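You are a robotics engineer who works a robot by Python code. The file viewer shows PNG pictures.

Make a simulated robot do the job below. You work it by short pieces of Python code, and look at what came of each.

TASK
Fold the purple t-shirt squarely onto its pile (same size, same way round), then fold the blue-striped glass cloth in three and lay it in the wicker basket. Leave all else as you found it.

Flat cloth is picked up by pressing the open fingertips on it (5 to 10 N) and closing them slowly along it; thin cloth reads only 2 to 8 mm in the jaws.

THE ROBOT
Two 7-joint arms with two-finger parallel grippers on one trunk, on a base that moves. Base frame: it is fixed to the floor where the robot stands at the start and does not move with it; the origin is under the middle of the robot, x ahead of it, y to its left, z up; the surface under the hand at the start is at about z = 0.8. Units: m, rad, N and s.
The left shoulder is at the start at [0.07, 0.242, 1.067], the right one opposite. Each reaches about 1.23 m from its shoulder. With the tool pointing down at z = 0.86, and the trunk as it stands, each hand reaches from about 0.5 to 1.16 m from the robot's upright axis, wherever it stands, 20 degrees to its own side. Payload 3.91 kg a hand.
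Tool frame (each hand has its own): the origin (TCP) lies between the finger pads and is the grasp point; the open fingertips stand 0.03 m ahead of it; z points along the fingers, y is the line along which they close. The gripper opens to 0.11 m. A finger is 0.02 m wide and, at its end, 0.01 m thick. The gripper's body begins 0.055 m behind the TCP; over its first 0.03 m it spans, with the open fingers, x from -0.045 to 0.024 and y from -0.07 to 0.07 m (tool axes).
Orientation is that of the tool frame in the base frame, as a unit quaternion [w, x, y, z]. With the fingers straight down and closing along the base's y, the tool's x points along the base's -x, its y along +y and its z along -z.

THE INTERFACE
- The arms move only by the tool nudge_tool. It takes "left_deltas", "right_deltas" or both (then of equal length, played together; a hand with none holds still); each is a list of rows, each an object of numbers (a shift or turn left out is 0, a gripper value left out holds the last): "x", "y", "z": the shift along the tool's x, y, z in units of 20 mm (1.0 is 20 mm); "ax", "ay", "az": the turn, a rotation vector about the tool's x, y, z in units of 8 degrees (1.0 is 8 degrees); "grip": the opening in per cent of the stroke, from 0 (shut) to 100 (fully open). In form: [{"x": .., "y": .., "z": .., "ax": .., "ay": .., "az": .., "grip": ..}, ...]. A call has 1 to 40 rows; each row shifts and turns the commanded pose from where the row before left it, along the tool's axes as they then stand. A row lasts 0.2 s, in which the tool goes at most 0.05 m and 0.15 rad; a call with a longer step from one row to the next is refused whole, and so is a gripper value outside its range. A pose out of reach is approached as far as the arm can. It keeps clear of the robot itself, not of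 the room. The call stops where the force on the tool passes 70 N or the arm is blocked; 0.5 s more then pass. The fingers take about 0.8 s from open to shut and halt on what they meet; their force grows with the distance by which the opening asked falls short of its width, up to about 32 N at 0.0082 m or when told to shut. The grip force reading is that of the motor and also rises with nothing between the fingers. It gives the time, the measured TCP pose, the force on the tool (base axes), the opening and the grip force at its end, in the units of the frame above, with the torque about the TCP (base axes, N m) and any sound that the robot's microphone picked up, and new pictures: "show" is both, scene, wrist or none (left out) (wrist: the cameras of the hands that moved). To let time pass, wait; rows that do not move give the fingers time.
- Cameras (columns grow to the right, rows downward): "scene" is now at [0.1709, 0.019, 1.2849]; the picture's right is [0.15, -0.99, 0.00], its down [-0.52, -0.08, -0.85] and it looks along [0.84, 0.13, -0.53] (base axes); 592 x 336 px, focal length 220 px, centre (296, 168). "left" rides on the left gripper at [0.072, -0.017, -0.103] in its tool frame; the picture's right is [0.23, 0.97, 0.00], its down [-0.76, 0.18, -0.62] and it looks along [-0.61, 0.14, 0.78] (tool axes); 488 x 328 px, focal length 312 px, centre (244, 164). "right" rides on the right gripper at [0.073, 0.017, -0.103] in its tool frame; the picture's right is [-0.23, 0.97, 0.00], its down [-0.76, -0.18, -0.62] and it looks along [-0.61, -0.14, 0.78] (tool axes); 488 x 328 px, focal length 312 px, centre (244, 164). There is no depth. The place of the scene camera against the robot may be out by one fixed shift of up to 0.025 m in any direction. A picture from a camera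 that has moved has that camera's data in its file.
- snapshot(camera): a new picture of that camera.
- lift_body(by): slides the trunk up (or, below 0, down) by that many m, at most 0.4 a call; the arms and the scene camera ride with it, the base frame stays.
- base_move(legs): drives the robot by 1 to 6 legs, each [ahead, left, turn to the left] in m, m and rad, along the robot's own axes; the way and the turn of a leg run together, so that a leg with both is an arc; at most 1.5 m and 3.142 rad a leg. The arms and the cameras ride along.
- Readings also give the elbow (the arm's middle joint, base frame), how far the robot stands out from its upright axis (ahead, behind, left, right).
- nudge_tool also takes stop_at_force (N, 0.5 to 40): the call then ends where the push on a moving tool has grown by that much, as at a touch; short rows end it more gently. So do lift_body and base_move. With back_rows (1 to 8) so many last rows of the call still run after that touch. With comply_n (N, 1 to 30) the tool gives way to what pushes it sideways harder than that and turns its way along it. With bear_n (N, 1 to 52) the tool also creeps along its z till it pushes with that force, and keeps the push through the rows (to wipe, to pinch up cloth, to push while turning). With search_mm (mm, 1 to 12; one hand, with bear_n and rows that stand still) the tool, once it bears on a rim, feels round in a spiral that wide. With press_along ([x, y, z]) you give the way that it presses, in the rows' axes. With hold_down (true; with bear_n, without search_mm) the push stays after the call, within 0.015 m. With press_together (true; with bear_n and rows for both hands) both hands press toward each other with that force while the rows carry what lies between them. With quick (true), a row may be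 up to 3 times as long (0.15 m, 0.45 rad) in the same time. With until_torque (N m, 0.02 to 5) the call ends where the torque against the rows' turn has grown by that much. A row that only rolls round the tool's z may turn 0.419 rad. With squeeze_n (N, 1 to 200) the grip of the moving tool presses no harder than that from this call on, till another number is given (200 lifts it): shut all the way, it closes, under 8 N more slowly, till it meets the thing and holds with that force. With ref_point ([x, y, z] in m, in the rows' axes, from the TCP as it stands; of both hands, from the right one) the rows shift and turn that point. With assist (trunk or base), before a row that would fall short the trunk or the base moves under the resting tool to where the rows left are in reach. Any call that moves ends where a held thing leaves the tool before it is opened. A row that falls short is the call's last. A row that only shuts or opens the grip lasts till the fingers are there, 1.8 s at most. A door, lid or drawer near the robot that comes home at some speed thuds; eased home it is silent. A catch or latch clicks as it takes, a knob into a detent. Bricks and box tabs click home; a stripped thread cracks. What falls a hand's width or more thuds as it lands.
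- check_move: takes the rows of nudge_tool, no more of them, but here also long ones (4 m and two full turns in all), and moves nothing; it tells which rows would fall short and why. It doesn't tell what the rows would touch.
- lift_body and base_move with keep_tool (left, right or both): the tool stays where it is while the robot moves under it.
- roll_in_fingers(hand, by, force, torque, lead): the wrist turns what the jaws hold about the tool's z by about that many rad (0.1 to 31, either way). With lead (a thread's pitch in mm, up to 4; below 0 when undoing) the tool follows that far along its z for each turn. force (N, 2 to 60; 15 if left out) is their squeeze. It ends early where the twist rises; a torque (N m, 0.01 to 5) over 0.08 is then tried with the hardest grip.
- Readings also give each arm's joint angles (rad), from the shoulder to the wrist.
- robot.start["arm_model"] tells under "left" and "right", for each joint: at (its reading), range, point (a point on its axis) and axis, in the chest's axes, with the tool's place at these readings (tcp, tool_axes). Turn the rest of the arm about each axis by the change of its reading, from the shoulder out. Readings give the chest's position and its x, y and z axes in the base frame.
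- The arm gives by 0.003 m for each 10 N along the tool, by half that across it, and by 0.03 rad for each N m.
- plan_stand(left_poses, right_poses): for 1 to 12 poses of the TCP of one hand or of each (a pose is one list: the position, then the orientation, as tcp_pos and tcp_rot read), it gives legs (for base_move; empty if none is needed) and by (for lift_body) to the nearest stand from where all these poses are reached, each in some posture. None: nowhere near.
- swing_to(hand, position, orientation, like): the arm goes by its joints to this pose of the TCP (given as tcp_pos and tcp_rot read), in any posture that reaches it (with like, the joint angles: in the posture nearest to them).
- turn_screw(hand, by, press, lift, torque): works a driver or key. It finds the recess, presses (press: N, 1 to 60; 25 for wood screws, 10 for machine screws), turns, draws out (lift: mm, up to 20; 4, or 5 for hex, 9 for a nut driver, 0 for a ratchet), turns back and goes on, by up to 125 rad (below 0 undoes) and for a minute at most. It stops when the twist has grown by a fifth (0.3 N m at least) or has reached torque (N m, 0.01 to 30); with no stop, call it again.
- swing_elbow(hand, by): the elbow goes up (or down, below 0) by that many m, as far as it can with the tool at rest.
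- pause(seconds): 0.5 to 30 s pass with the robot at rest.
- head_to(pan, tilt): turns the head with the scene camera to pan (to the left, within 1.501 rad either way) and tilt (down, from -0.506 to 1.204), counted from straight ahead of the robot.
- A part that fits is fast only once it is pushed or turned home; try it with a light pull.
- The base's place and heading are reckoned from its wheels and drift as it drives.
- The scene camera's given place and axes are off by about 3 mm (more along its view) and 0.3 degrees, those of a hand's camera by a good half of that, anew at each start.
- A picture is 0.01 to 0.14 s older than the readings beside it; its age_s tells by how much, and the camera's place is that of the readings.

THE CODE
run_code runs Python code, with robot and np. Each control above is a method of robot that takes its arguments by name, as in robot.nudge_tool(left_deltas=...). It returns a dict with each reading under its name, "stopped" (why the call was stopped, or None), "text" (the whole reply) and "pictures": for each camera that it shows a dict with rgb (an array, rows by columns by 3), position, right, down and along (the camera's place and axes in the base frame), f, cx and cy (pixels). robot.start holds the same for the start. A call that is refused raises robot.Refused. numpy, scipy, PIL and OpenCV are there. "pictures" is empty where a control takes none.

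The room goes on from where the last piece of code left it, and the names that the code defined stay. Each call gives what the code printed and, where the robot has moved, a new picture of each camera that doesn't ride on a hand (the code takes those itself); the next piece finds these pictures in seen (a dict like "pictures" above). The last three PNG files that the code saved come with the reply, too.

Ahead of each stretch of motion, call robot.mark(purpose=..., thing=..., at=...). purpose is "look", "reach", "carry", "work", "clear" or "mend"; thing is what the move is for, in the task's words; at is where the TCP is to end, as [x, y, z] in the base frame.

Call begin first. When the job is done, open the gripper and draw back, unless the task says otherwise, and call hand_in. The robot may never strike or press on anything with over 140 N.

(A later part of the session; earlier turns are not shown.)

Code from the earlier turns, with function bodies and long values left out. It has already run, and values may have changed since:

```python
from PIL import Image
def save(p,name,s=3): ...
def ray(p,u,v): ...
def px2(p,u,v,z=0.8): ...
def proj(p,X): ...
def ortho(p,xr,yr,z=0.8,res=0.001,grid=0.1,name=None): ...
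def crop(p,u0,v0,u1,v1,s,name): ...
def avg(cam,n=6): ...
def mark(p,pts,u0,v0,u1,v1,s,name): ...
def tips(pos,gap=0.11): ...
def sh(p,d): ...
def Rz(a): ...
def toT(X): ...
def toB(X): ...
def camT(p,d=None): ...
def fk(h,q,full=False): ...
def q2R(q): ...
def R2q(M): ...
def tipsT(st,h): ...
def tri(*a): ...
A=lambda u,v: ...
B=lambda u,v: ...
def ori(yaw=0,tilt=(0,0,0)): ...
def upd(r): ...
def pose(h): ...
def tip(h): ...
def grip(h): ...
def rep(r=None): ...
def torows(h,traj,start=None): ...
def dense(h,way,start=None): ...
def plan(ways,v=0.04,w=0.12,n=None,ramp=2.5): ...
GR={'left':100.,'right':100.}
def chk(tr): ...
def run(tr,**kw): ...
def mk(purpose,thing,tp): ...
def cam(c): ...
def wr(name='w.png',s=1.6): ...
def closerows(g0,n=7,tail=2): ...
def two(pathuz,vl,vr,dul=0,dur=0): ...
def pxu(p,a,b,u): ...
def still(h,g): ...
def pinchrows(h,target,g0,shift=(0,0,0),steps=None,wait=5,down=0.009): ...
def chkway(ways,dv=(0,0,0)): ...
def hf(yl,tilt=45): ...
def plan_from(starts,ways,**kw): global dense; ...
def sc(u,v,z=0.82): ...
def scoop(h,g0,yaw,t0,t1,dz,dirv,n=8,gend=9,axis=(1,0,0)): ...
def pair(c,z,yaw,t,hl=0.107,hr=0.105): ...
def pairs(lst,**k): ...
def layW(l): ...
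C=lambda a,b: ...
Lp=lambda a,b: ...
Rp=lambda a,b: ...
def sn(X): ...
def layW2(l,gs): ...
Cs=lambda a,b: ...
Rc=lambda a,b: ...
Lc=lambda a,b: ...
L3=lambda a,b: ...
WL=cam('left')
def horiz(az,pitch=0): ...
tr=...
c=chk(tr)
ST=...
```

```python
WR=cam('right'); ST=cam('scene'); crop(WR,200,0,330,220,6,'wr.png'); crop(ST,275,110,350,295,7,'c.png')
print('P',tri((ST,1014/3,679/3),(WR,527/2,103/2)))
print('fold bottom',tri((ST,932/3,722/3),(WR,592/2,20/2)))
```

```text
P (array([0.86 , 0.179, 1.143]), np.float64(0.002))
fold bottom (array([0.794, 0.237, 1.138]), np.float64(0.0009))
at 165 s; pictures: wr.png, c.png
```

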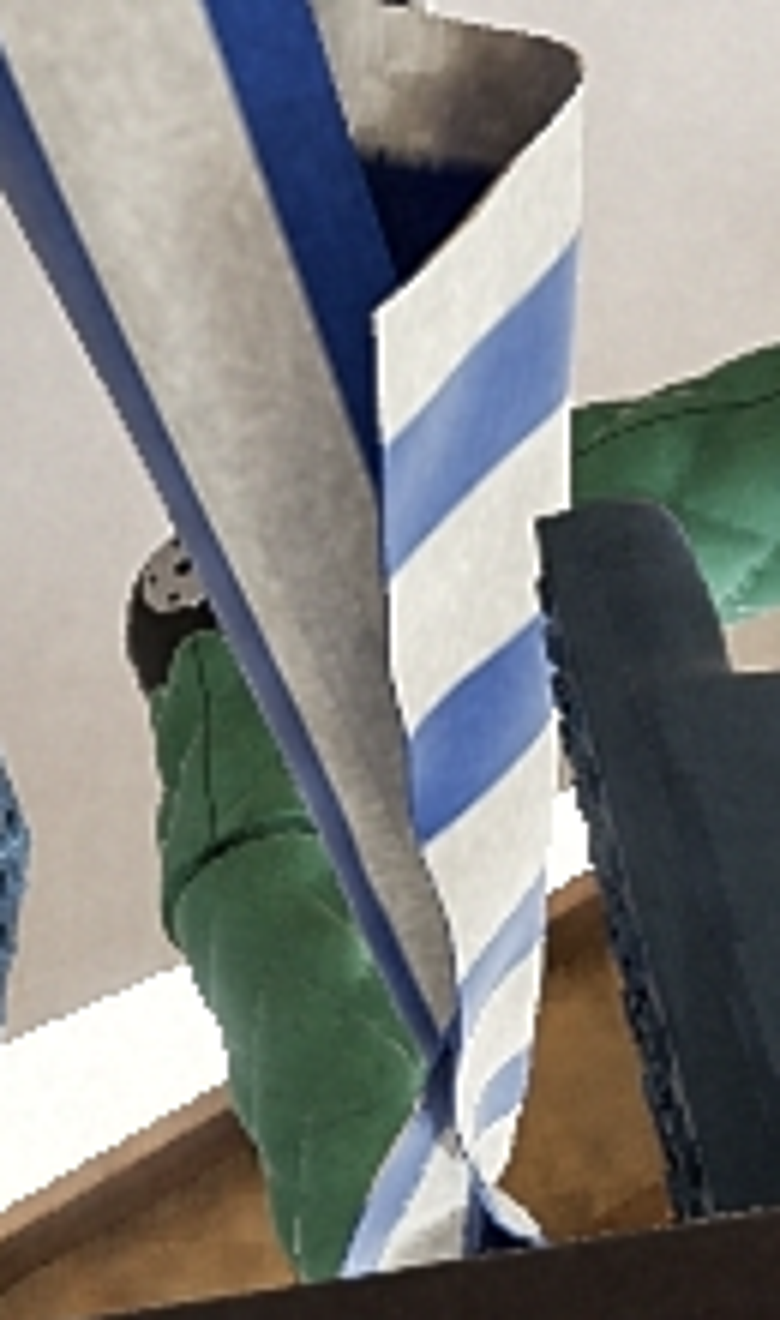

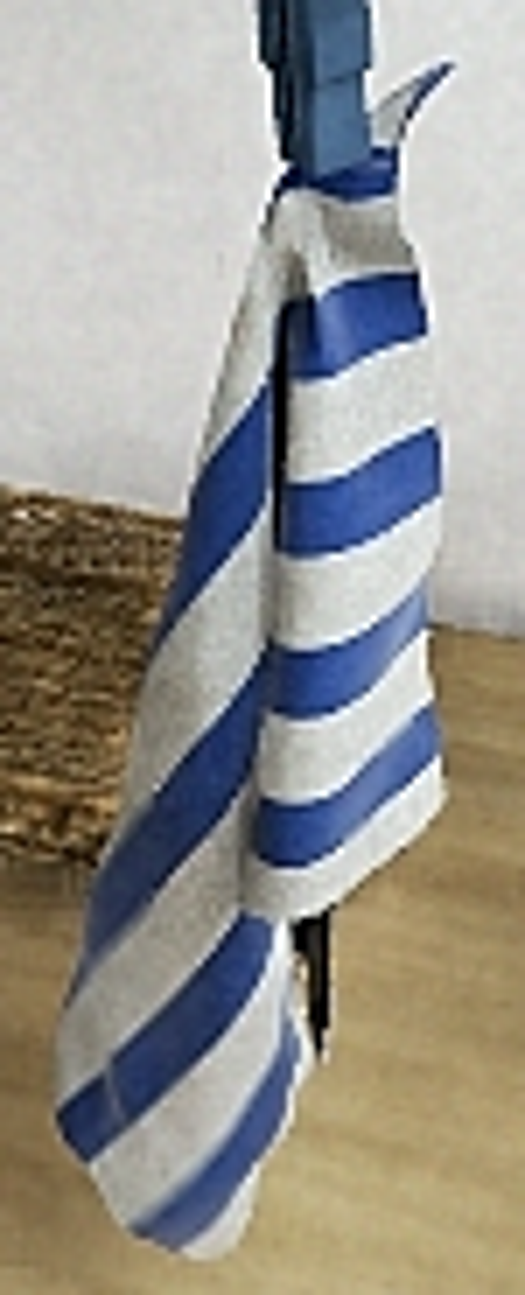

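```python
dr=np.array([np.cos(np.radians(138)),np.sin(np.radians(138)),0]); Pc=np.array([0.860,0.179,1.143]); g=Pc+0.021*dr+[0,0,0.012]
tr=plan({'right':[(g-0.06*dr,horiz(138),36),(g,horiz(138),36)]},v=0.022,w=0.1)
c=chk(tr); print(len(tr['right']),c)
if 'every' in c:
    r=run(tr)
    WR=cam('right'); ST=cam('scene'); save(WR,'wr.png',2); crop(ST,275,170,400,260,10,'c.png')
```

```text
11 every row is in reach
t 168.6 stopped: None
  left tip [0.8604 0.2412 1.3991] z [ 0.   -0.14 -0.99] y [-0.72 -0.69  0.1 ] F [ 0.   0.2 -0.7] gap 0.0019 32.0 q [ 1.84  0.78 -1.35  2.11  1.97 -1.67 -2.55] elb [0.73 0.74 1.49]
  right tip [0.8444 0.1929 1.155 ] z [-0.75  0.67  0.  ] y [-0.67 -0.75  0.  ] F [-0.5 -0.4 -1. ] gap 0.041 0.1 q [ 0.87  0.55 -1.04  1.79  2.54 -1.4  -1.36] elb [ 0.71 -0.36  1.08]
  > right joints allow a turn about the tool's z of: [4.538, -2.094]
at 169 s; pictures: scene, wr.png, c.png
```

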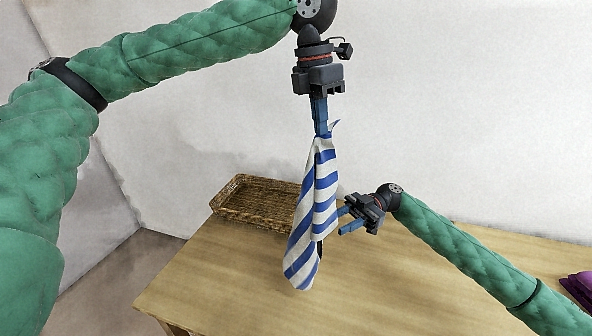

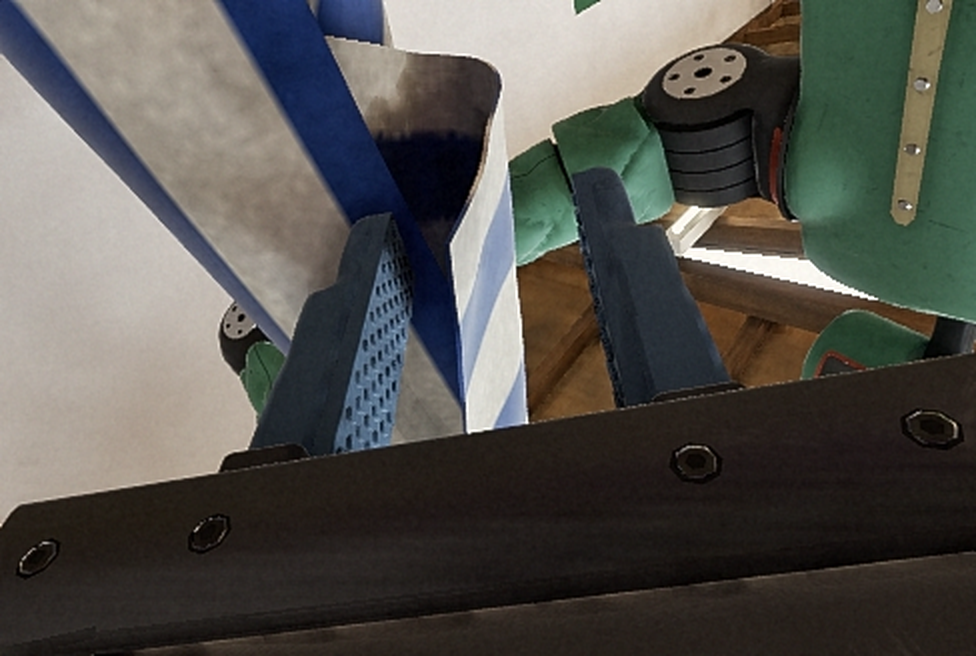

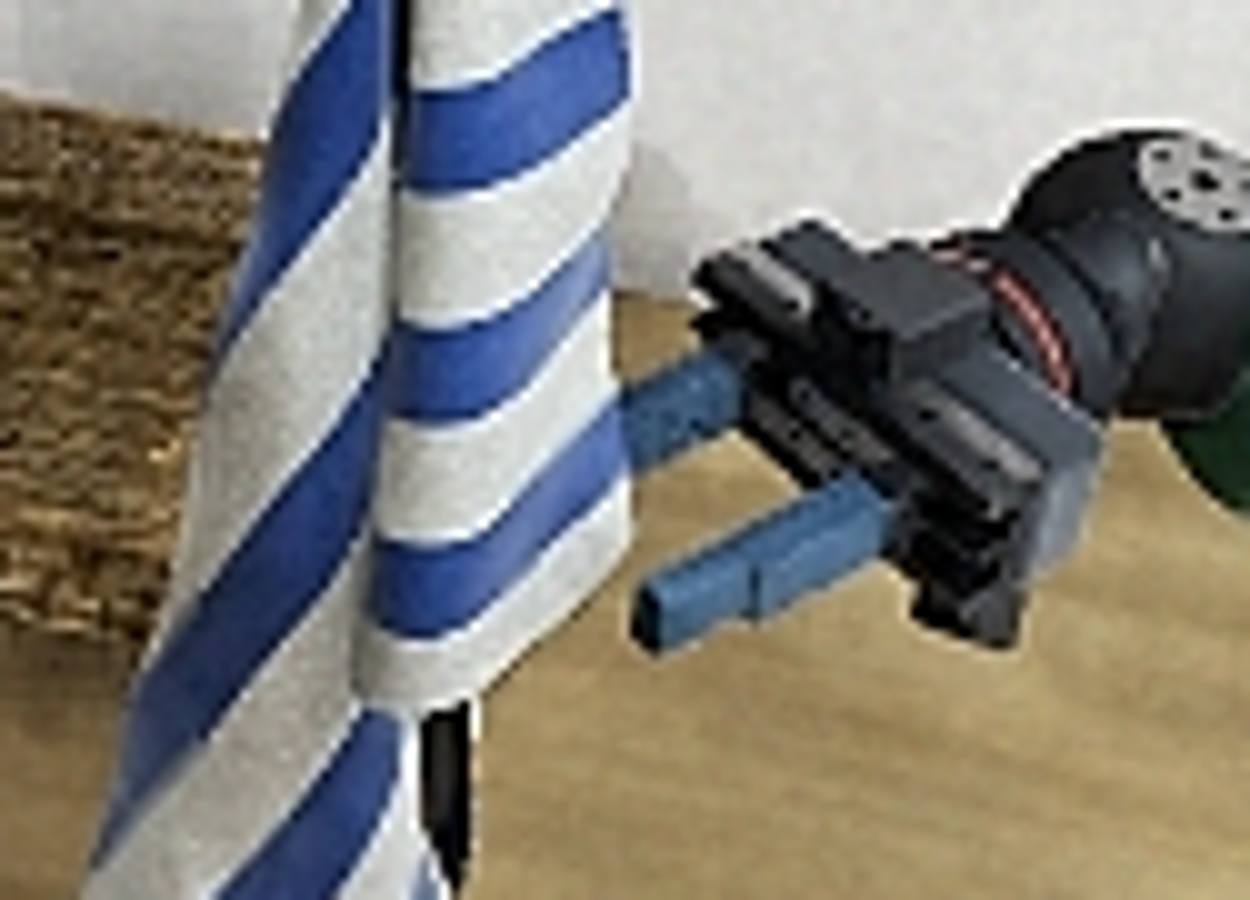

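```python
r=upd(robot.nudge_tool(right_deltas=[{'grip':0}])); GR['right']=0; rep()
if r['right_finger_force']>3:
    tr=plan({'left':[([0.92,0.225,1.385],ori(-180,(-6,0,0)),None),([1.02,0.17,1.37],ori(-135,(-3,-6,0)),None),([1.13,0.10,1.365],ori(-90,(0,-15,0)),None)],
             'right':[([0.92,0.105,1.19],horiz(120,22),None),([1.02,-0.02,1.255],horiz(104,55),None),([1.13,-0.135,1.365],ori(90,(0,-15,0)),None)]},v=0.035,w=0.12,ramp=3)
    print(max(np.linalg.norm(a[0]-b[0]) for a,b in zip(tr['left'],tr['right'])))
    c=chk(tr); print(len(tr['left']),c)
    if 'every' in c:
        mk('work','blue-striped glass cloth',[1.13,0.10,1.365])
        r=run(tr)
        r=upd(robot.head_to(pan=0.0,tilt=0.72))
        WL,WR=wr(); ST=cam('scene'); save(ST,'scene.png',3)
```

```text
t 169.4 stopped: None
  left tip [0.8604 0.2412 1.399 ] z [ 0.   -0.14 -0.99] y [-0.72 -0.69  0.1 ] F [ 0.1  0.4 -0.5] gap 0.0019 32.0 q [ 1.84  0.78 -1.35  2.11  1.97 -1.67 -2.55] elb [0.73 0.74 1.49]
  right tip [0.8436 0.1928 1.1544] z [-0.75  0.66  0.  ] y [-0.66 -0.75  0.  ] F [-0.4 -0.3 -1.1] gap 0.0019 30.8 q [ 0.87  0.55 -1.04  1.79  2.54 -1.4  -1.36] elb [ 0.71 -0.36  1.08]
  > right joints allow a turn about the tool's z of: [4.538, -2.094]
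0.24943399023911367
23 every row is in reach
t 175.7 stopped: None
  left tip [1.1304 0.0991 1.3664] z [ 0.26  0.   -0.96] y [ 0.96 -0.    0.26] F [-0.1  0.3 -0.4] gap 0.0019 31.7 q [ 1.95  0.36 -1.69  1.53  1.67 -1.49 -0.42] elb [0.82 0.54 1.56]
  right tip [ 1.1282 -0.1352  1.3661] z [ 0.26  0.   -0.97] y [-0.97  0.   -0.26] F [-0.  -0.2 -0.7] gap 0.0019 31.1 q [ 1.67  0.82 -1.29  1.68  1.47 -1.73 -0.74] elb [ 0.73 -0.47  1.42]
  > left joints allow a turn about the tool's z of: [2.443, -3.491]
  > right joints allow a turn about the tool's z of: [3.84, -2.094]
at 178 s; pictures: scene, w.png, scene.png
```

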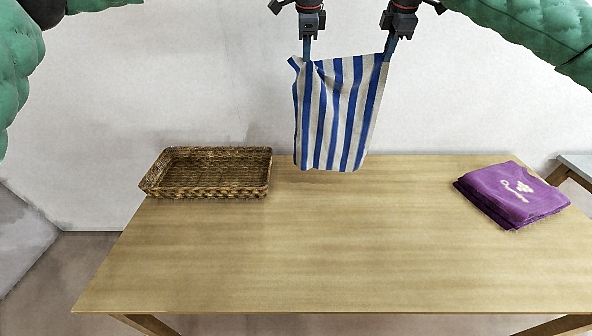

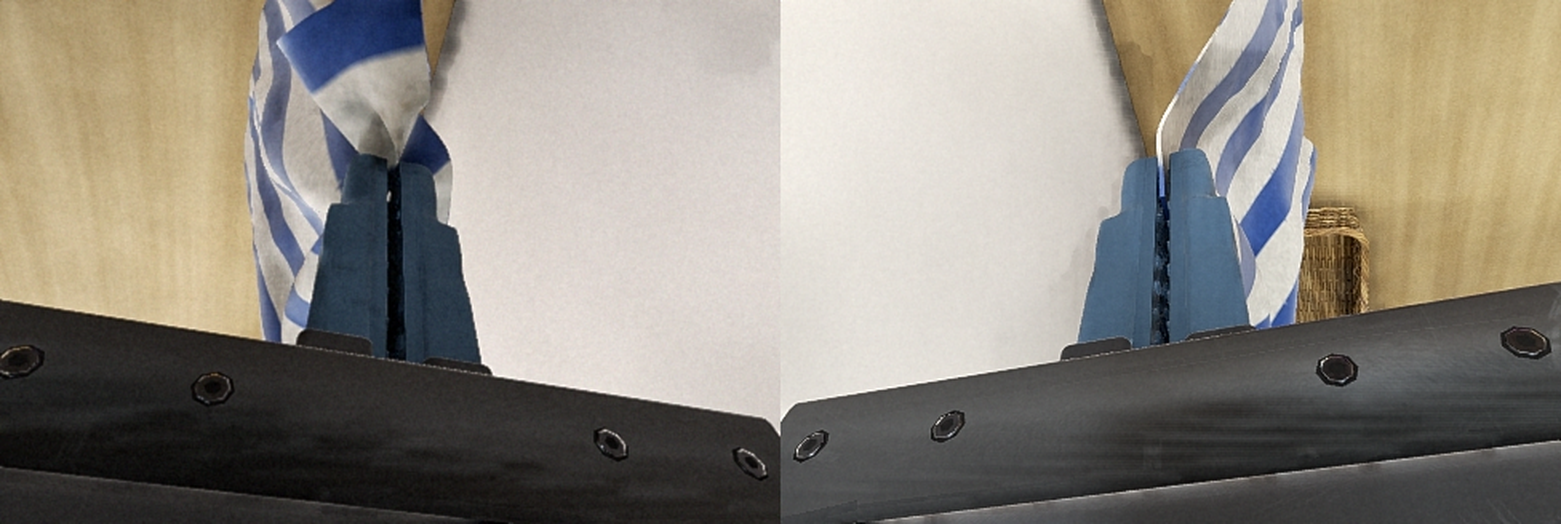

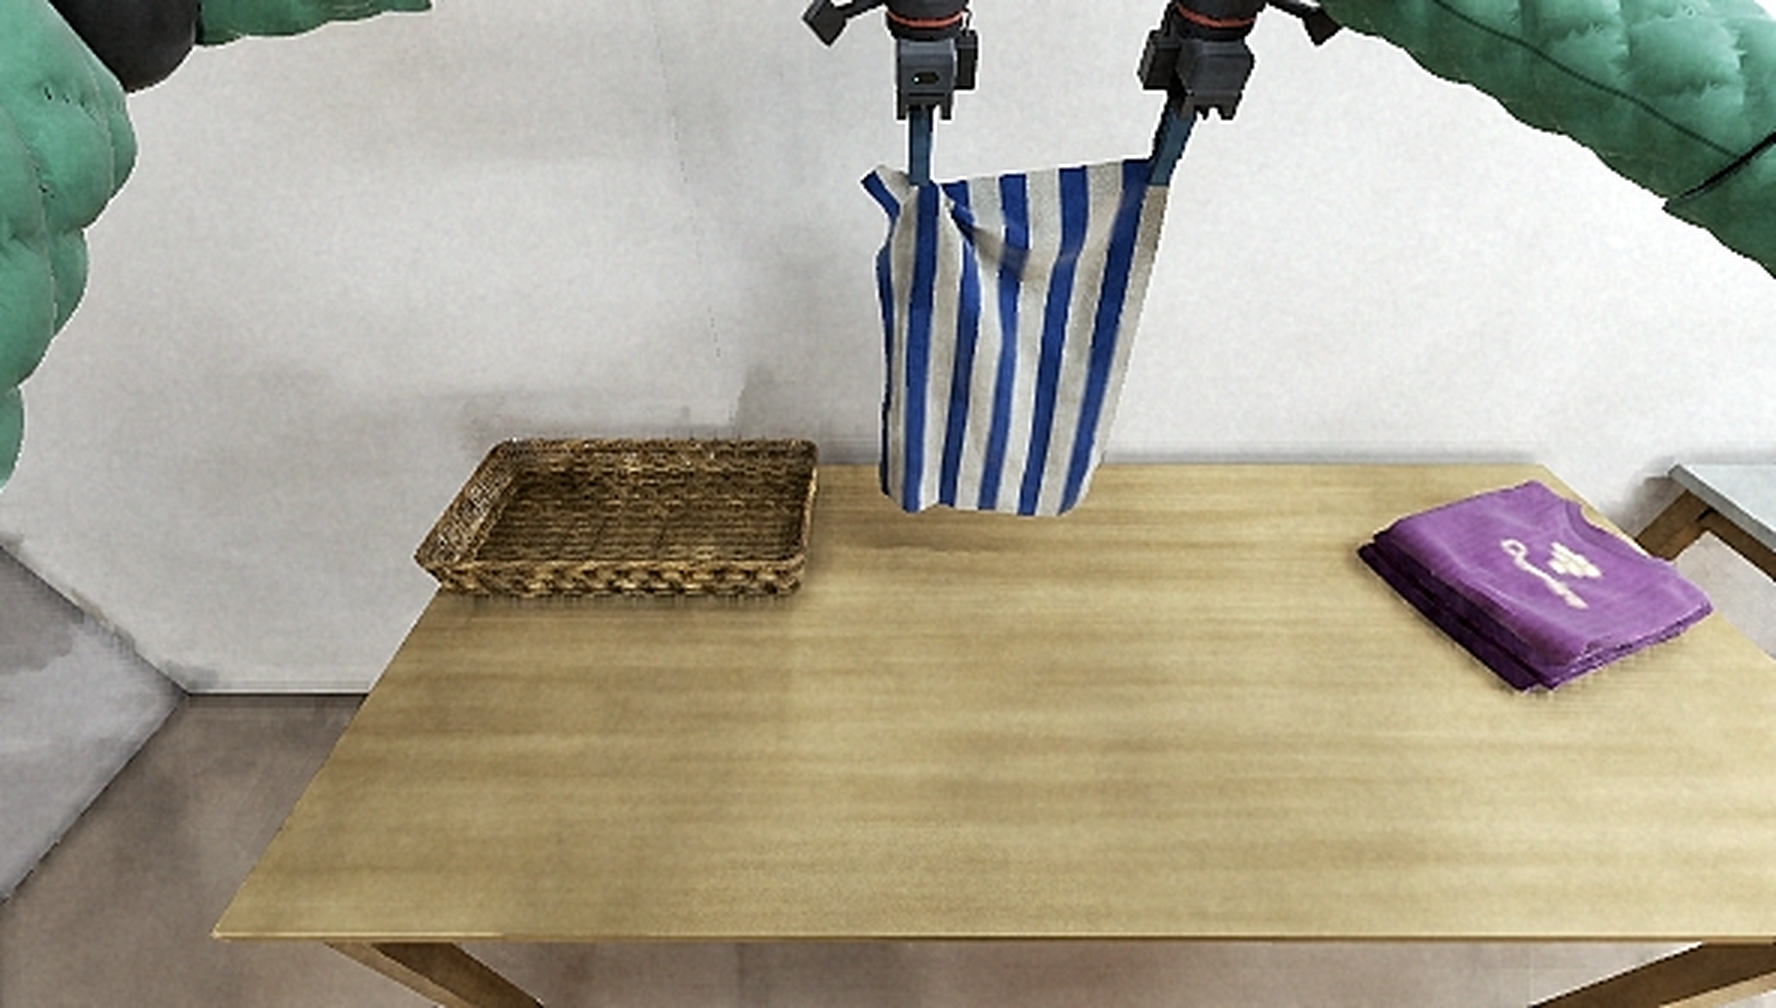

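```python
ST=cam('scene')
for uu in (1.10,1.13,1.16): print([pxu(ST,a/3,b/3,uu).round(3) for a,b in [(880,490),(910,513),(990,511),(1060,516),(1103,463)]])
def twoc(path,vl=0.10,vr=-0.144):
    return {'left':[([u,vl,z],ori(-90,(0,-t,0)),None) for u,z,t in path],'right':[([u,vr,z],ori(90,(0,-t,0)),None) for u,z,t in path]}
tr=plan(twoc([(1.235,1.345,20),(1.205,1.295,21),(1.07,1.16,24),(0.92,1.005,28),(0.79,0.875,32),(0.735,0.82,35)]),v=0.028,ramp=3)
c=chk(tr); print(len(tr['left']),c)
```

```text
[array([1.1  , 0.139, 0.987]), array([1.1  , 0.098, 0.945]), array([ 1.1  , -0.012,  0.949]), array([ 1.1  , -0.11 ,  0.939]), array([ 1.1  , -0.149,  1.033])]
[array([1.13 , 0.14 , 0.961]), array([1.13 , 0.097, 0.917]), array([ 1.13 , -0.018,  0.921]), array([ 1.13 , -0.12 ,  0.911]), array([ 1.13 , -0.161,  1.009])]
[array([1.16 , 0.14 , 0.935]), array([1.16 , 0.096, 0.889]), array([ 1.16 , -0.024,  0.893]), array([ 1.16 , -0.131,  0.883]), array([ 1.16 , -0.174,  0.985])]
33 every row is in reach
at 178 s; pictures: scene
```

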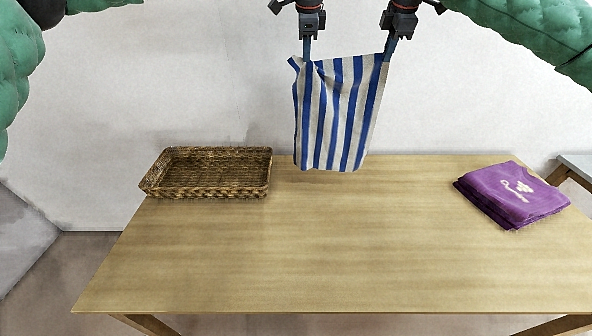

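```python
tr=plan(twoc([(1.215,1.315,20),(1.19,1.258,21),(1.055,1.135,24),(0.91,0.99,28),(0.79,0.872,32),(0.73,0.82,35)]),v=0.03,ramp=3)
c=chk(tr); print(len(tr['left']),c)
if 'every' in c:
    mk('work','blue-striped glass cloth',[0.73,0.10,0.82])
    r=run(tr)
    WL,WR=wr(); ST=cam('scene'); save(ST,'scene.png',3); ortho(ST,(0.6,1.3),(-0.35,0.35),z=0.803,res=0.0006,grid=0.05,name='o.png')
```

```text
30 every row is in reach
t 185.3 stopped: None
  left tip [0.7282 0.0985 0.8206] z [ 0.57  0.   -0.82] y [0.82 0.   0.57] F [0.  0.2 0.6] gap 0.0019 31.3 q [ 1.31  0.24 -2.25  2.22  0.4  -1.58  0.73] elb [0.84 0.48 1.21]
  right tip [ 0.7327 -0.1448  0.8182] z [ 0.58 -0.   -0.82] y [-0.82  0.01 -0.58] F [ 0.1  0.1 -0.6] gap 0.0019 32.1 q [ 0.75  1.19 -1.72  2.39 -0.   -1.2   0.06] elb [ 0.49 -0.59  1.2 ]
  > left joints allow a turn about the tool's z of: [4.189, -4.014]
  > right joints allow a turn about the tool's z of: [4.712, -3.491]
at 185 s; pictures: scene, w.png, scene.png, o.png
```

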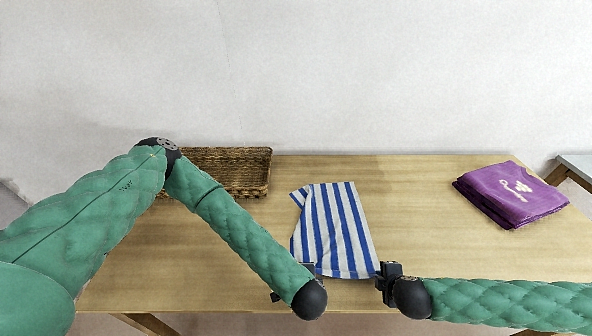

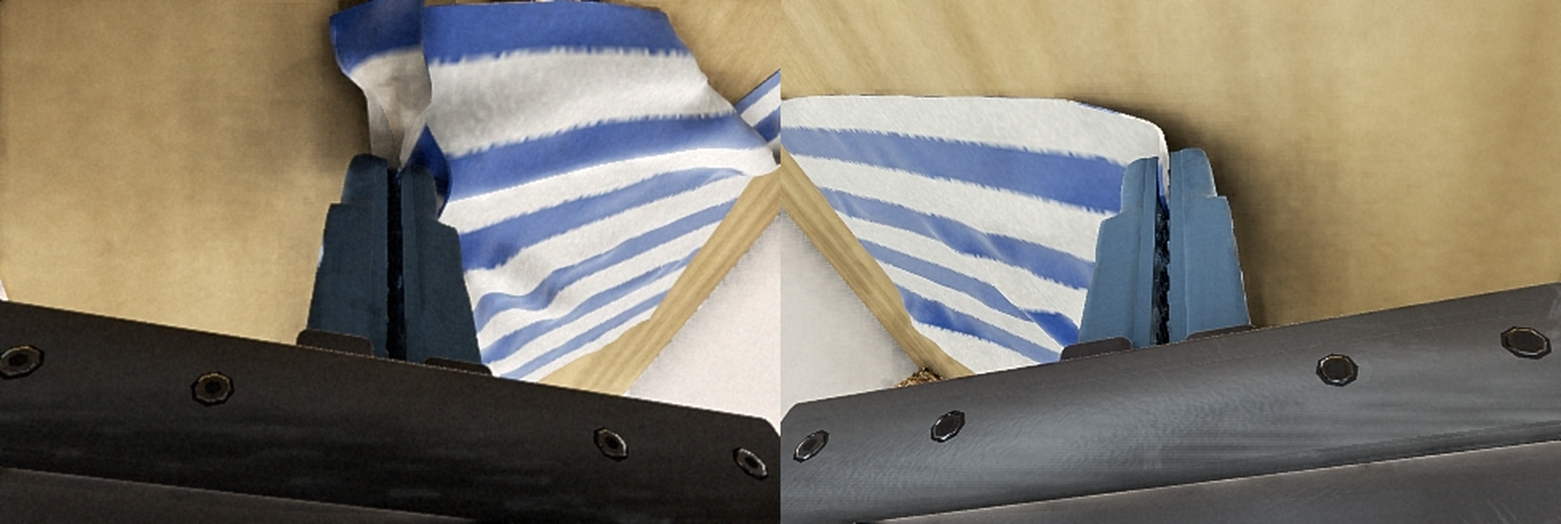

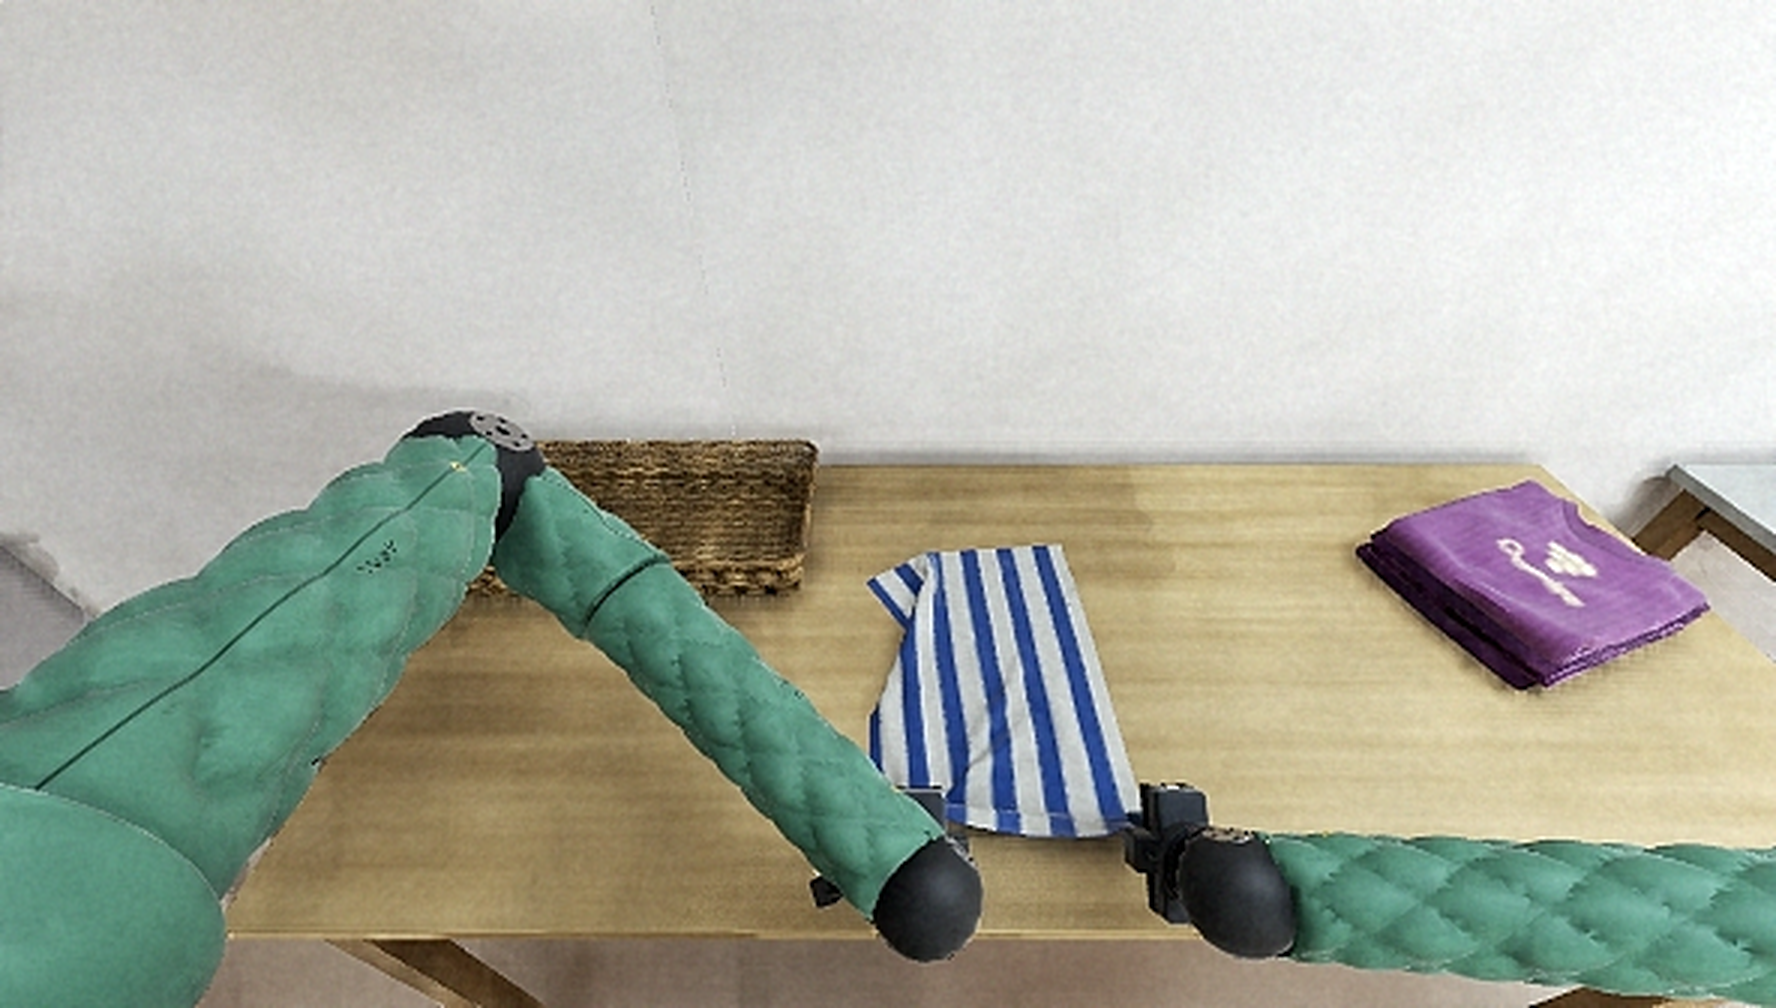

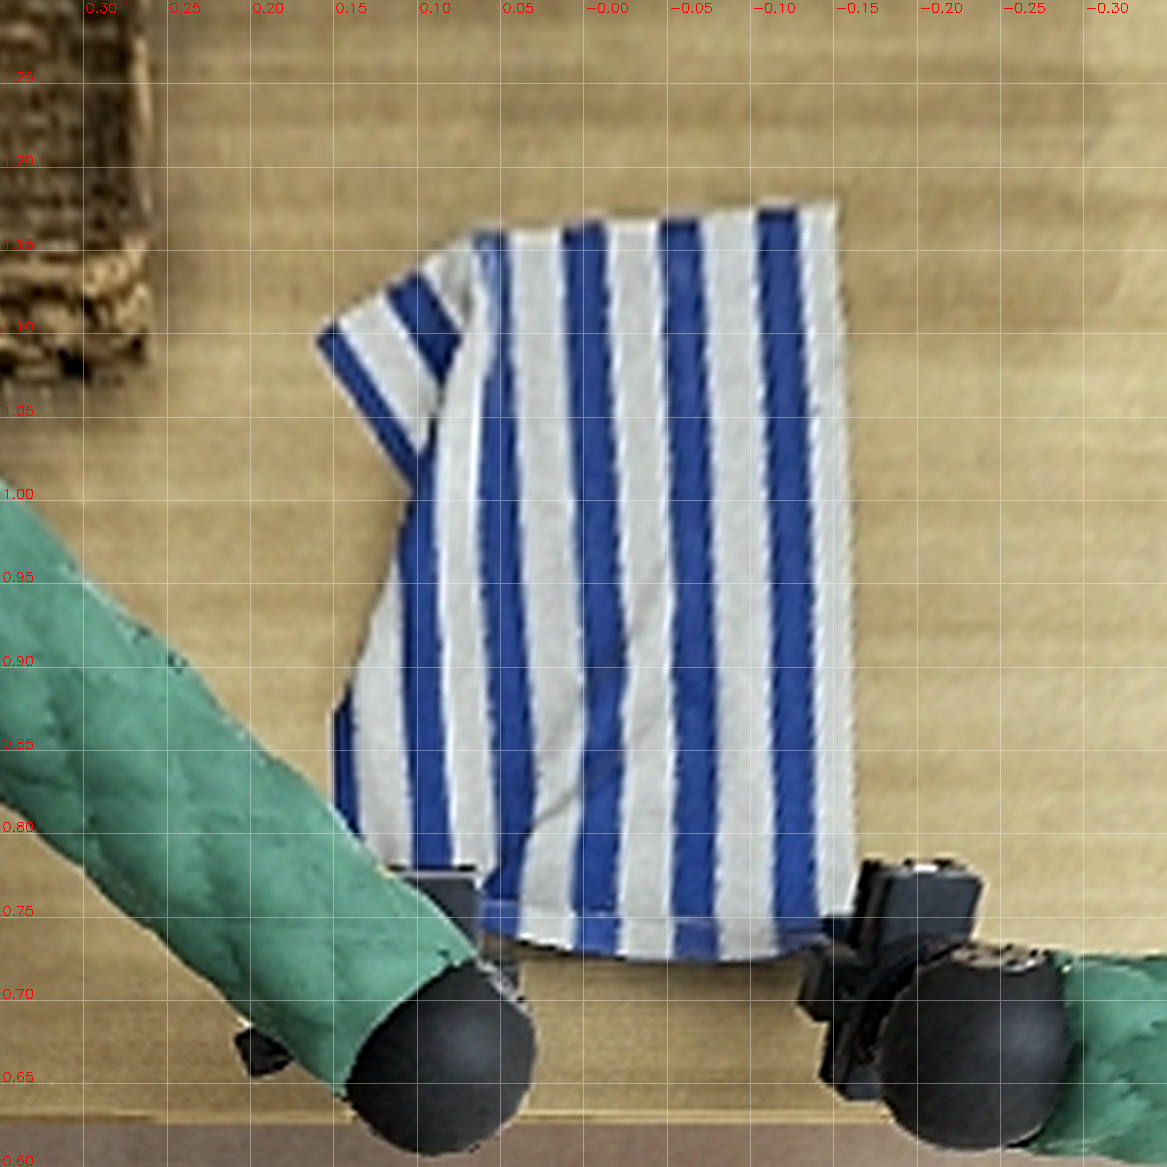

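```python
GR.update(left=22,right=22)
cL=np.array([1.096,0.160,0]); sd=np.array([0.555,-0.832,0]); ld=np.array([-0.835,-0.55,0])
gL=cL+0.016*sd+0.021*ld+[0,0,0.825]; gR=np.array([1.178-0.022,-0.152+0.016,0.825])
wl=[([0.70,0.102,0.846],ori(-90,(0,-35,0)),26),([0.75,0.11,0.905],ori(-85,(0,-28,0)),26),(gL+[-0.04,0,0.06],ori(-58),26),(gL,ori(-57),26)]
wrr=[([0.704,-0.146,0.844],ori(90,(0,-35,0)),26),([0.75,-0.15,0.905],ori(90,(0,-28,0)),26),(gR+[-0.04,0,0.06],ori(93),26),(gR,ori(93),26)]
tr=plan({'left':wl,'right':wrr},v=0.04)
for h in tr: tr[h]=[(tip(h)+[0,0,0.002],pose(h)[1],22),(tip(h)+[0,0,0.002],pose(h)[1],22)]+tr[h]
c=chk(tr); print(len(tr['left']),c)
if 'every' in c:
    mk('reach','blue-striped glass cloth',gL)
    r=run(tr)
    WL,WR=wr(); ST=cam('scene'); ortho(ST,(0.6,1.3),(-0.35,0.35),z=0.803,res=0.0006,grid=0.05,name='o.png')
    a=ortho(WL,(1.02,1.2),(0.06,0.24),z=0.803,res=0.0003,grid=0.02)
    b=ortho(WR,(1.06,1.24),(-0.24,-0.06),z=0.803,res=0.0003,grid=0.02)
    Image.fromarray(np.hstack([a[:600],b[:600]])).save('c.png')
```

```text
19 every row is in reach
t 189.6 stopped: None
  left tip [1.0867 0.1352 0.8264] z [ 0.   -0.01 -1.  ] y [ 0.84  0.54 -0.  ] F [-0.1  0.2 -0.1] gap 0.0281 0.0 q [ 1.35  0.35 -1.85  1.41  1.4  -1.18  0.12] elb [0.84 0.54 1.25]
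  right tip [ 1.156  -0.1345  0.8267] z [ 0.   -0.01 -1.  ] y [-1.   -0.05 -0.  ] F [-0.2 -0.6 -0.2] gap 0.0281 0.0 q [ 1.18  0.67 -1.54  1.33  1.31 -1.29 -0.93] elb [ 0.75 -0.41  1.2 ]
  > left joints allow a turn about the tool's z of: [2.967, -2.967]
  > right joints allow a turn about the tool's z of: [4.014, -1.92]
at 190 s; pictures: scene, w.png, o.png, c.png
```

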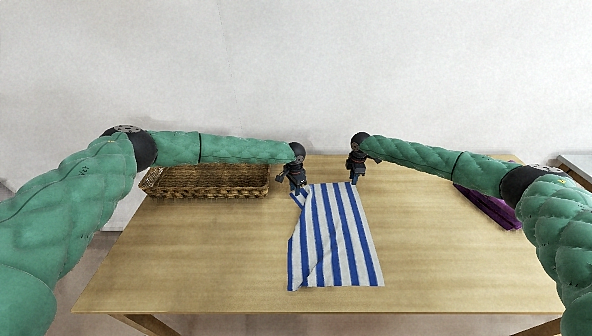

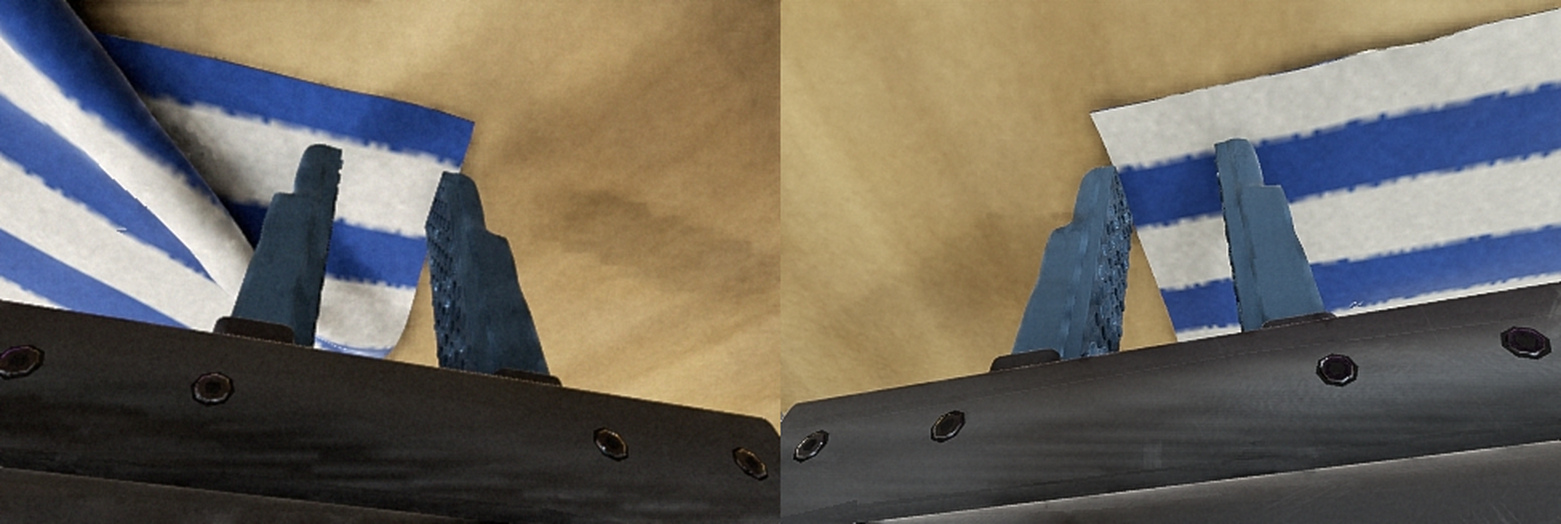

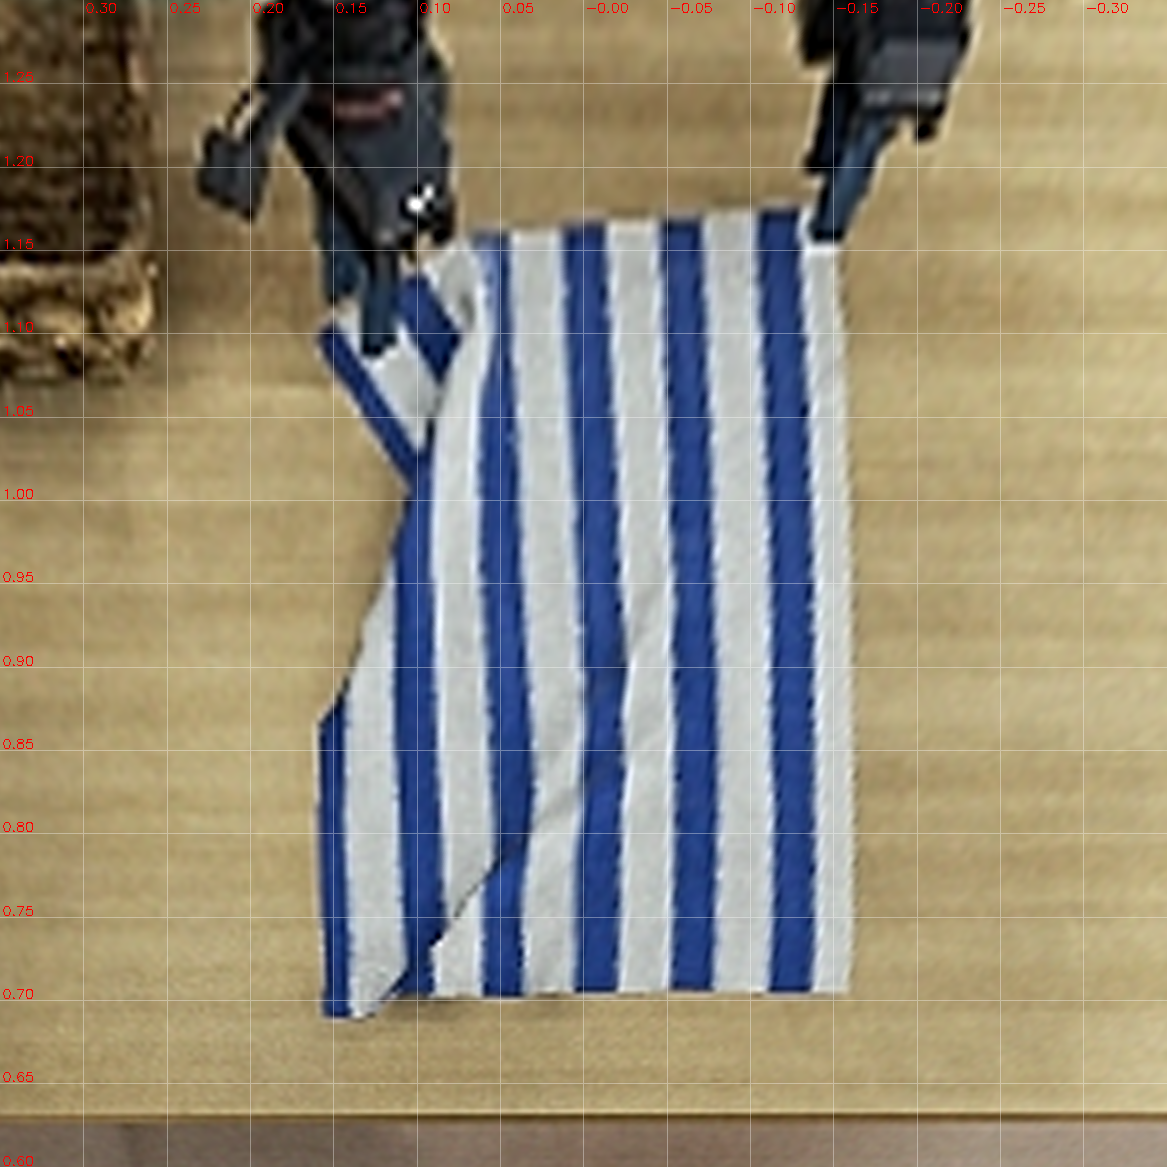

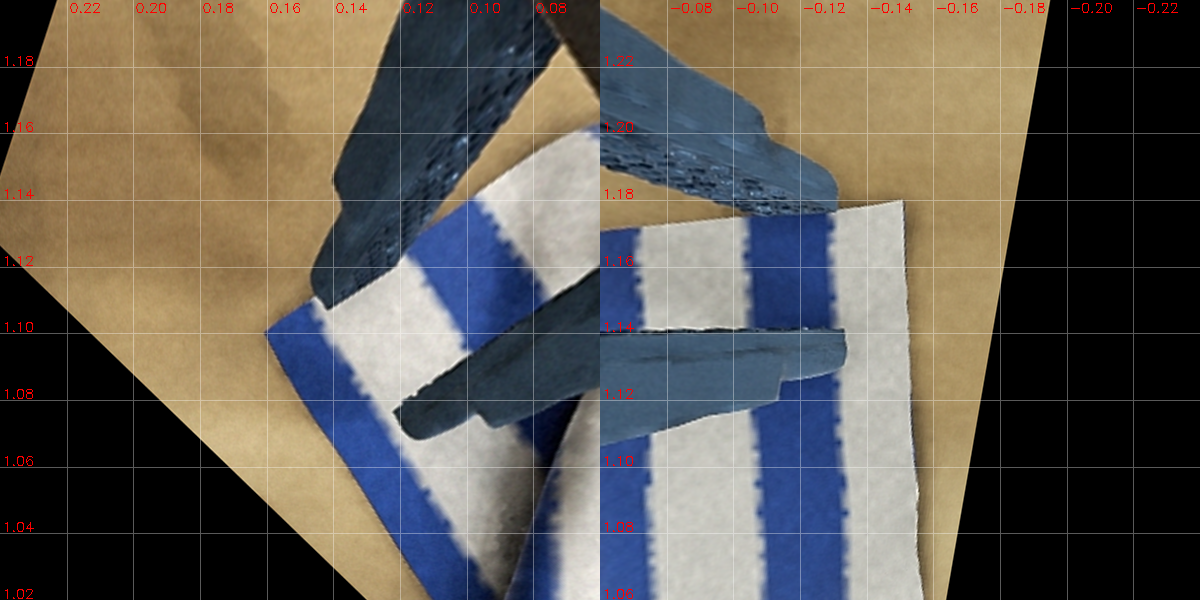

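```python
rl=pinchrows('left',(1.0912,0.1356),26,ld*0.012,down=0.018,steps=[19,12,0]); rr=pinchrows('right',(1.1565,-0.136),26,(-0.012,0,0),down=0.018,steps=[19,12,0])
r=upd(robot.nudge_tool(left_deltas=rl,right_deltas=rr,bear_n=7)); GR.update(left=0,right=0); rep()
WL,WR=wr()
```

```text
t 191.9 stopped: None
  left tip [1.0825 0.1292 0.8016] z [ 0.  0. -1.] y [0.84 0.54 0.  ] F [1.4 0.8 5.6] gap 0.008 24.7 q [ 1.32  0.33 -1.85  1.38  1.38 -1.17  0.13] elb [0.84 0.53 1.23]
  right tip [ 1.1457 -0.1358  0.8015] z [ 0.01 -0.01 -1.  ] y [-1.   -0.06 -0.01] F [ 2.3 -0.5  6.3] gap 0.0 1.4 q [ 1.15  0.67 -1.54  1.32  1.28 -1.26 -0.93] elb [ 0.75 -0.41  1.19]
  > left joints allow a turn about the tool's z of: [2.967, -2.967]
  > right joints allow a turn about the tool's z of: [4.014, -1.92]
at 192 s; pictures: scene, w.png
```

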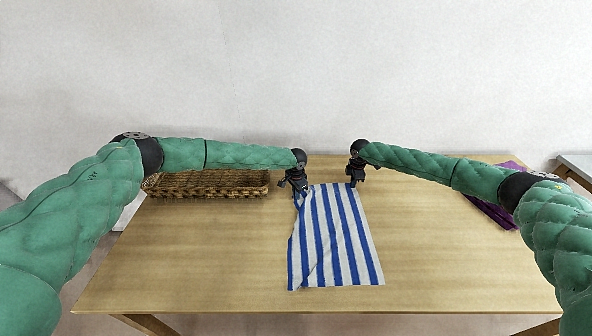

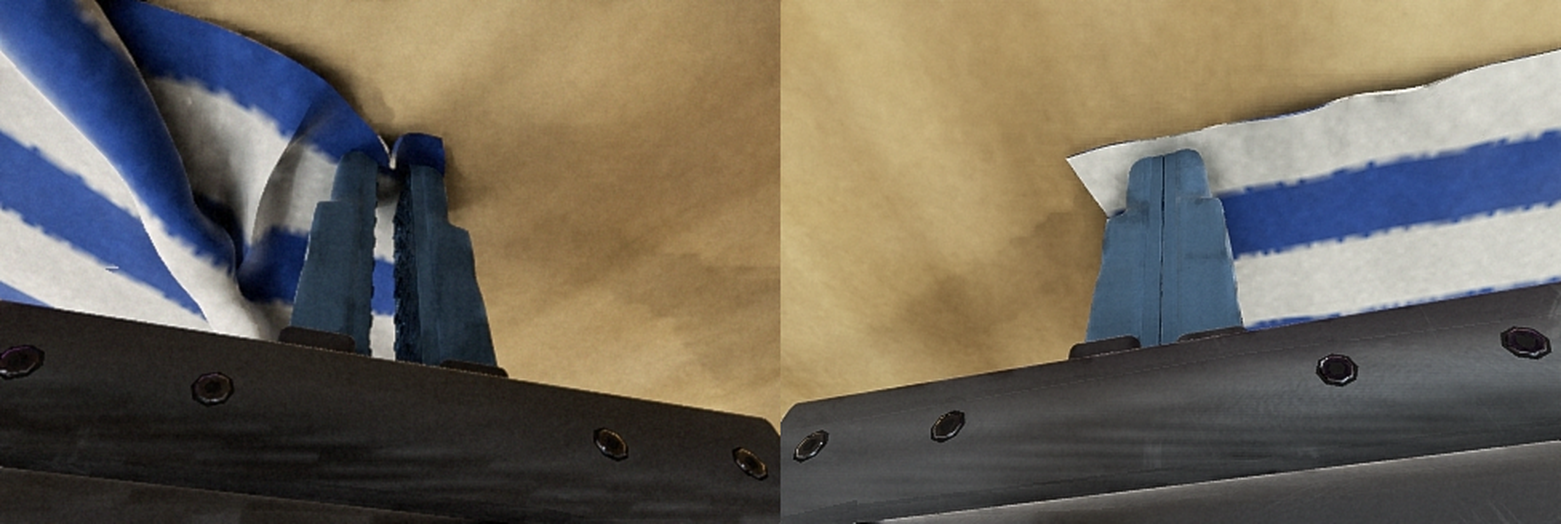

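```python
cR=px2(WR,1066/1.6-488,158/1.6,0.802); print(cR)
gR=np.array([cR[0]-0.033,cR[1]+0.016,0.808])
GR.update(right=0)
tl=tip('left')
tr={'right':[(tip('right')+[0,0,0.008],pose('right')[1],13),(gR+[0,0,0.004],ori(93),28),(gR+[0,0,0.003],ori(93),42),(gR,ori(93),42)],
    'left':[(tl+[0,0,dz],pose('left')[1],None) for dz in (0.004,0.008,0.012,0.016)]}
mk('mend','blue-striped glass cloth',gR)
r=run(tr); t0=toT(r['right_torque'])
r=upd(robot.nudge_tool(right_deltas=[{}]*5,bear_n=9)); rep(); print(t0,toT(r['right_torque']))
WL,WR=wr()
```

```text
[ 1.1748077  -0.14887605  0.802     ]
t 193.1 stopped: None
  left tip [1.0815 0.1295 0.8148] z [ 0. -0. -1.] y [0.84 0.54 0.  ] F [-0.2  0.1 -0.4] gap 0.0019 5.7 q [ 1.33  0.34 -1.84  1.41  1.38 -1.18  0.14] elb [0.84 0.53 1.24]
  right tip [ 1.1405 -0.1335  0.8051] z [-0.01  0.01 -1.  ] y [-1.   -0.05  0.01] F [-0.1 -0.3 -0.2] gap 0.0464 0.0 q [ 1.15  0.68 -1.53  1.34  1.29 -1.27 -0.92] elb [ 0.74 -0.41  1.19]
  > left joints allow a turn about the tool's z of: [2.967, -2.967]
  > right joints allow a turn about the tool's z of: [4.014, -2.094]
t 194.3 stopped: None
  left tip [1.0814 0.1294 0.8147] z [ 0. -0. -1.] y [0.84 0.54 0.  ] F [-0.   0.5 -0.4] gap 0.0019 5.4 q [ 1.33  0.34 -1.84  1.4   1.38 -1.18  0.14] elb [0.84 0.53 1.24]
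  right tip [ 1.1412 -0.1332  0.8015] z [-0.  0. -1.] y [-1.   -0.05  0.  ] F [-2.8 -0.5 10.6] gap 0.0464 0.0 q [ 1.14  0.67 -1.53  1.33  1.29 -1.27 -0.92] elb [ 0.74 -0.41  1.19]
  > right joints allow a turn about the tool's z of: [4.014, -2.094]
[ 0.03836897 -0.01509377  0.        ] [-0.01509377 -0.03836897 -0.01      ]
at 194 s; pictures: scene, w.png
```

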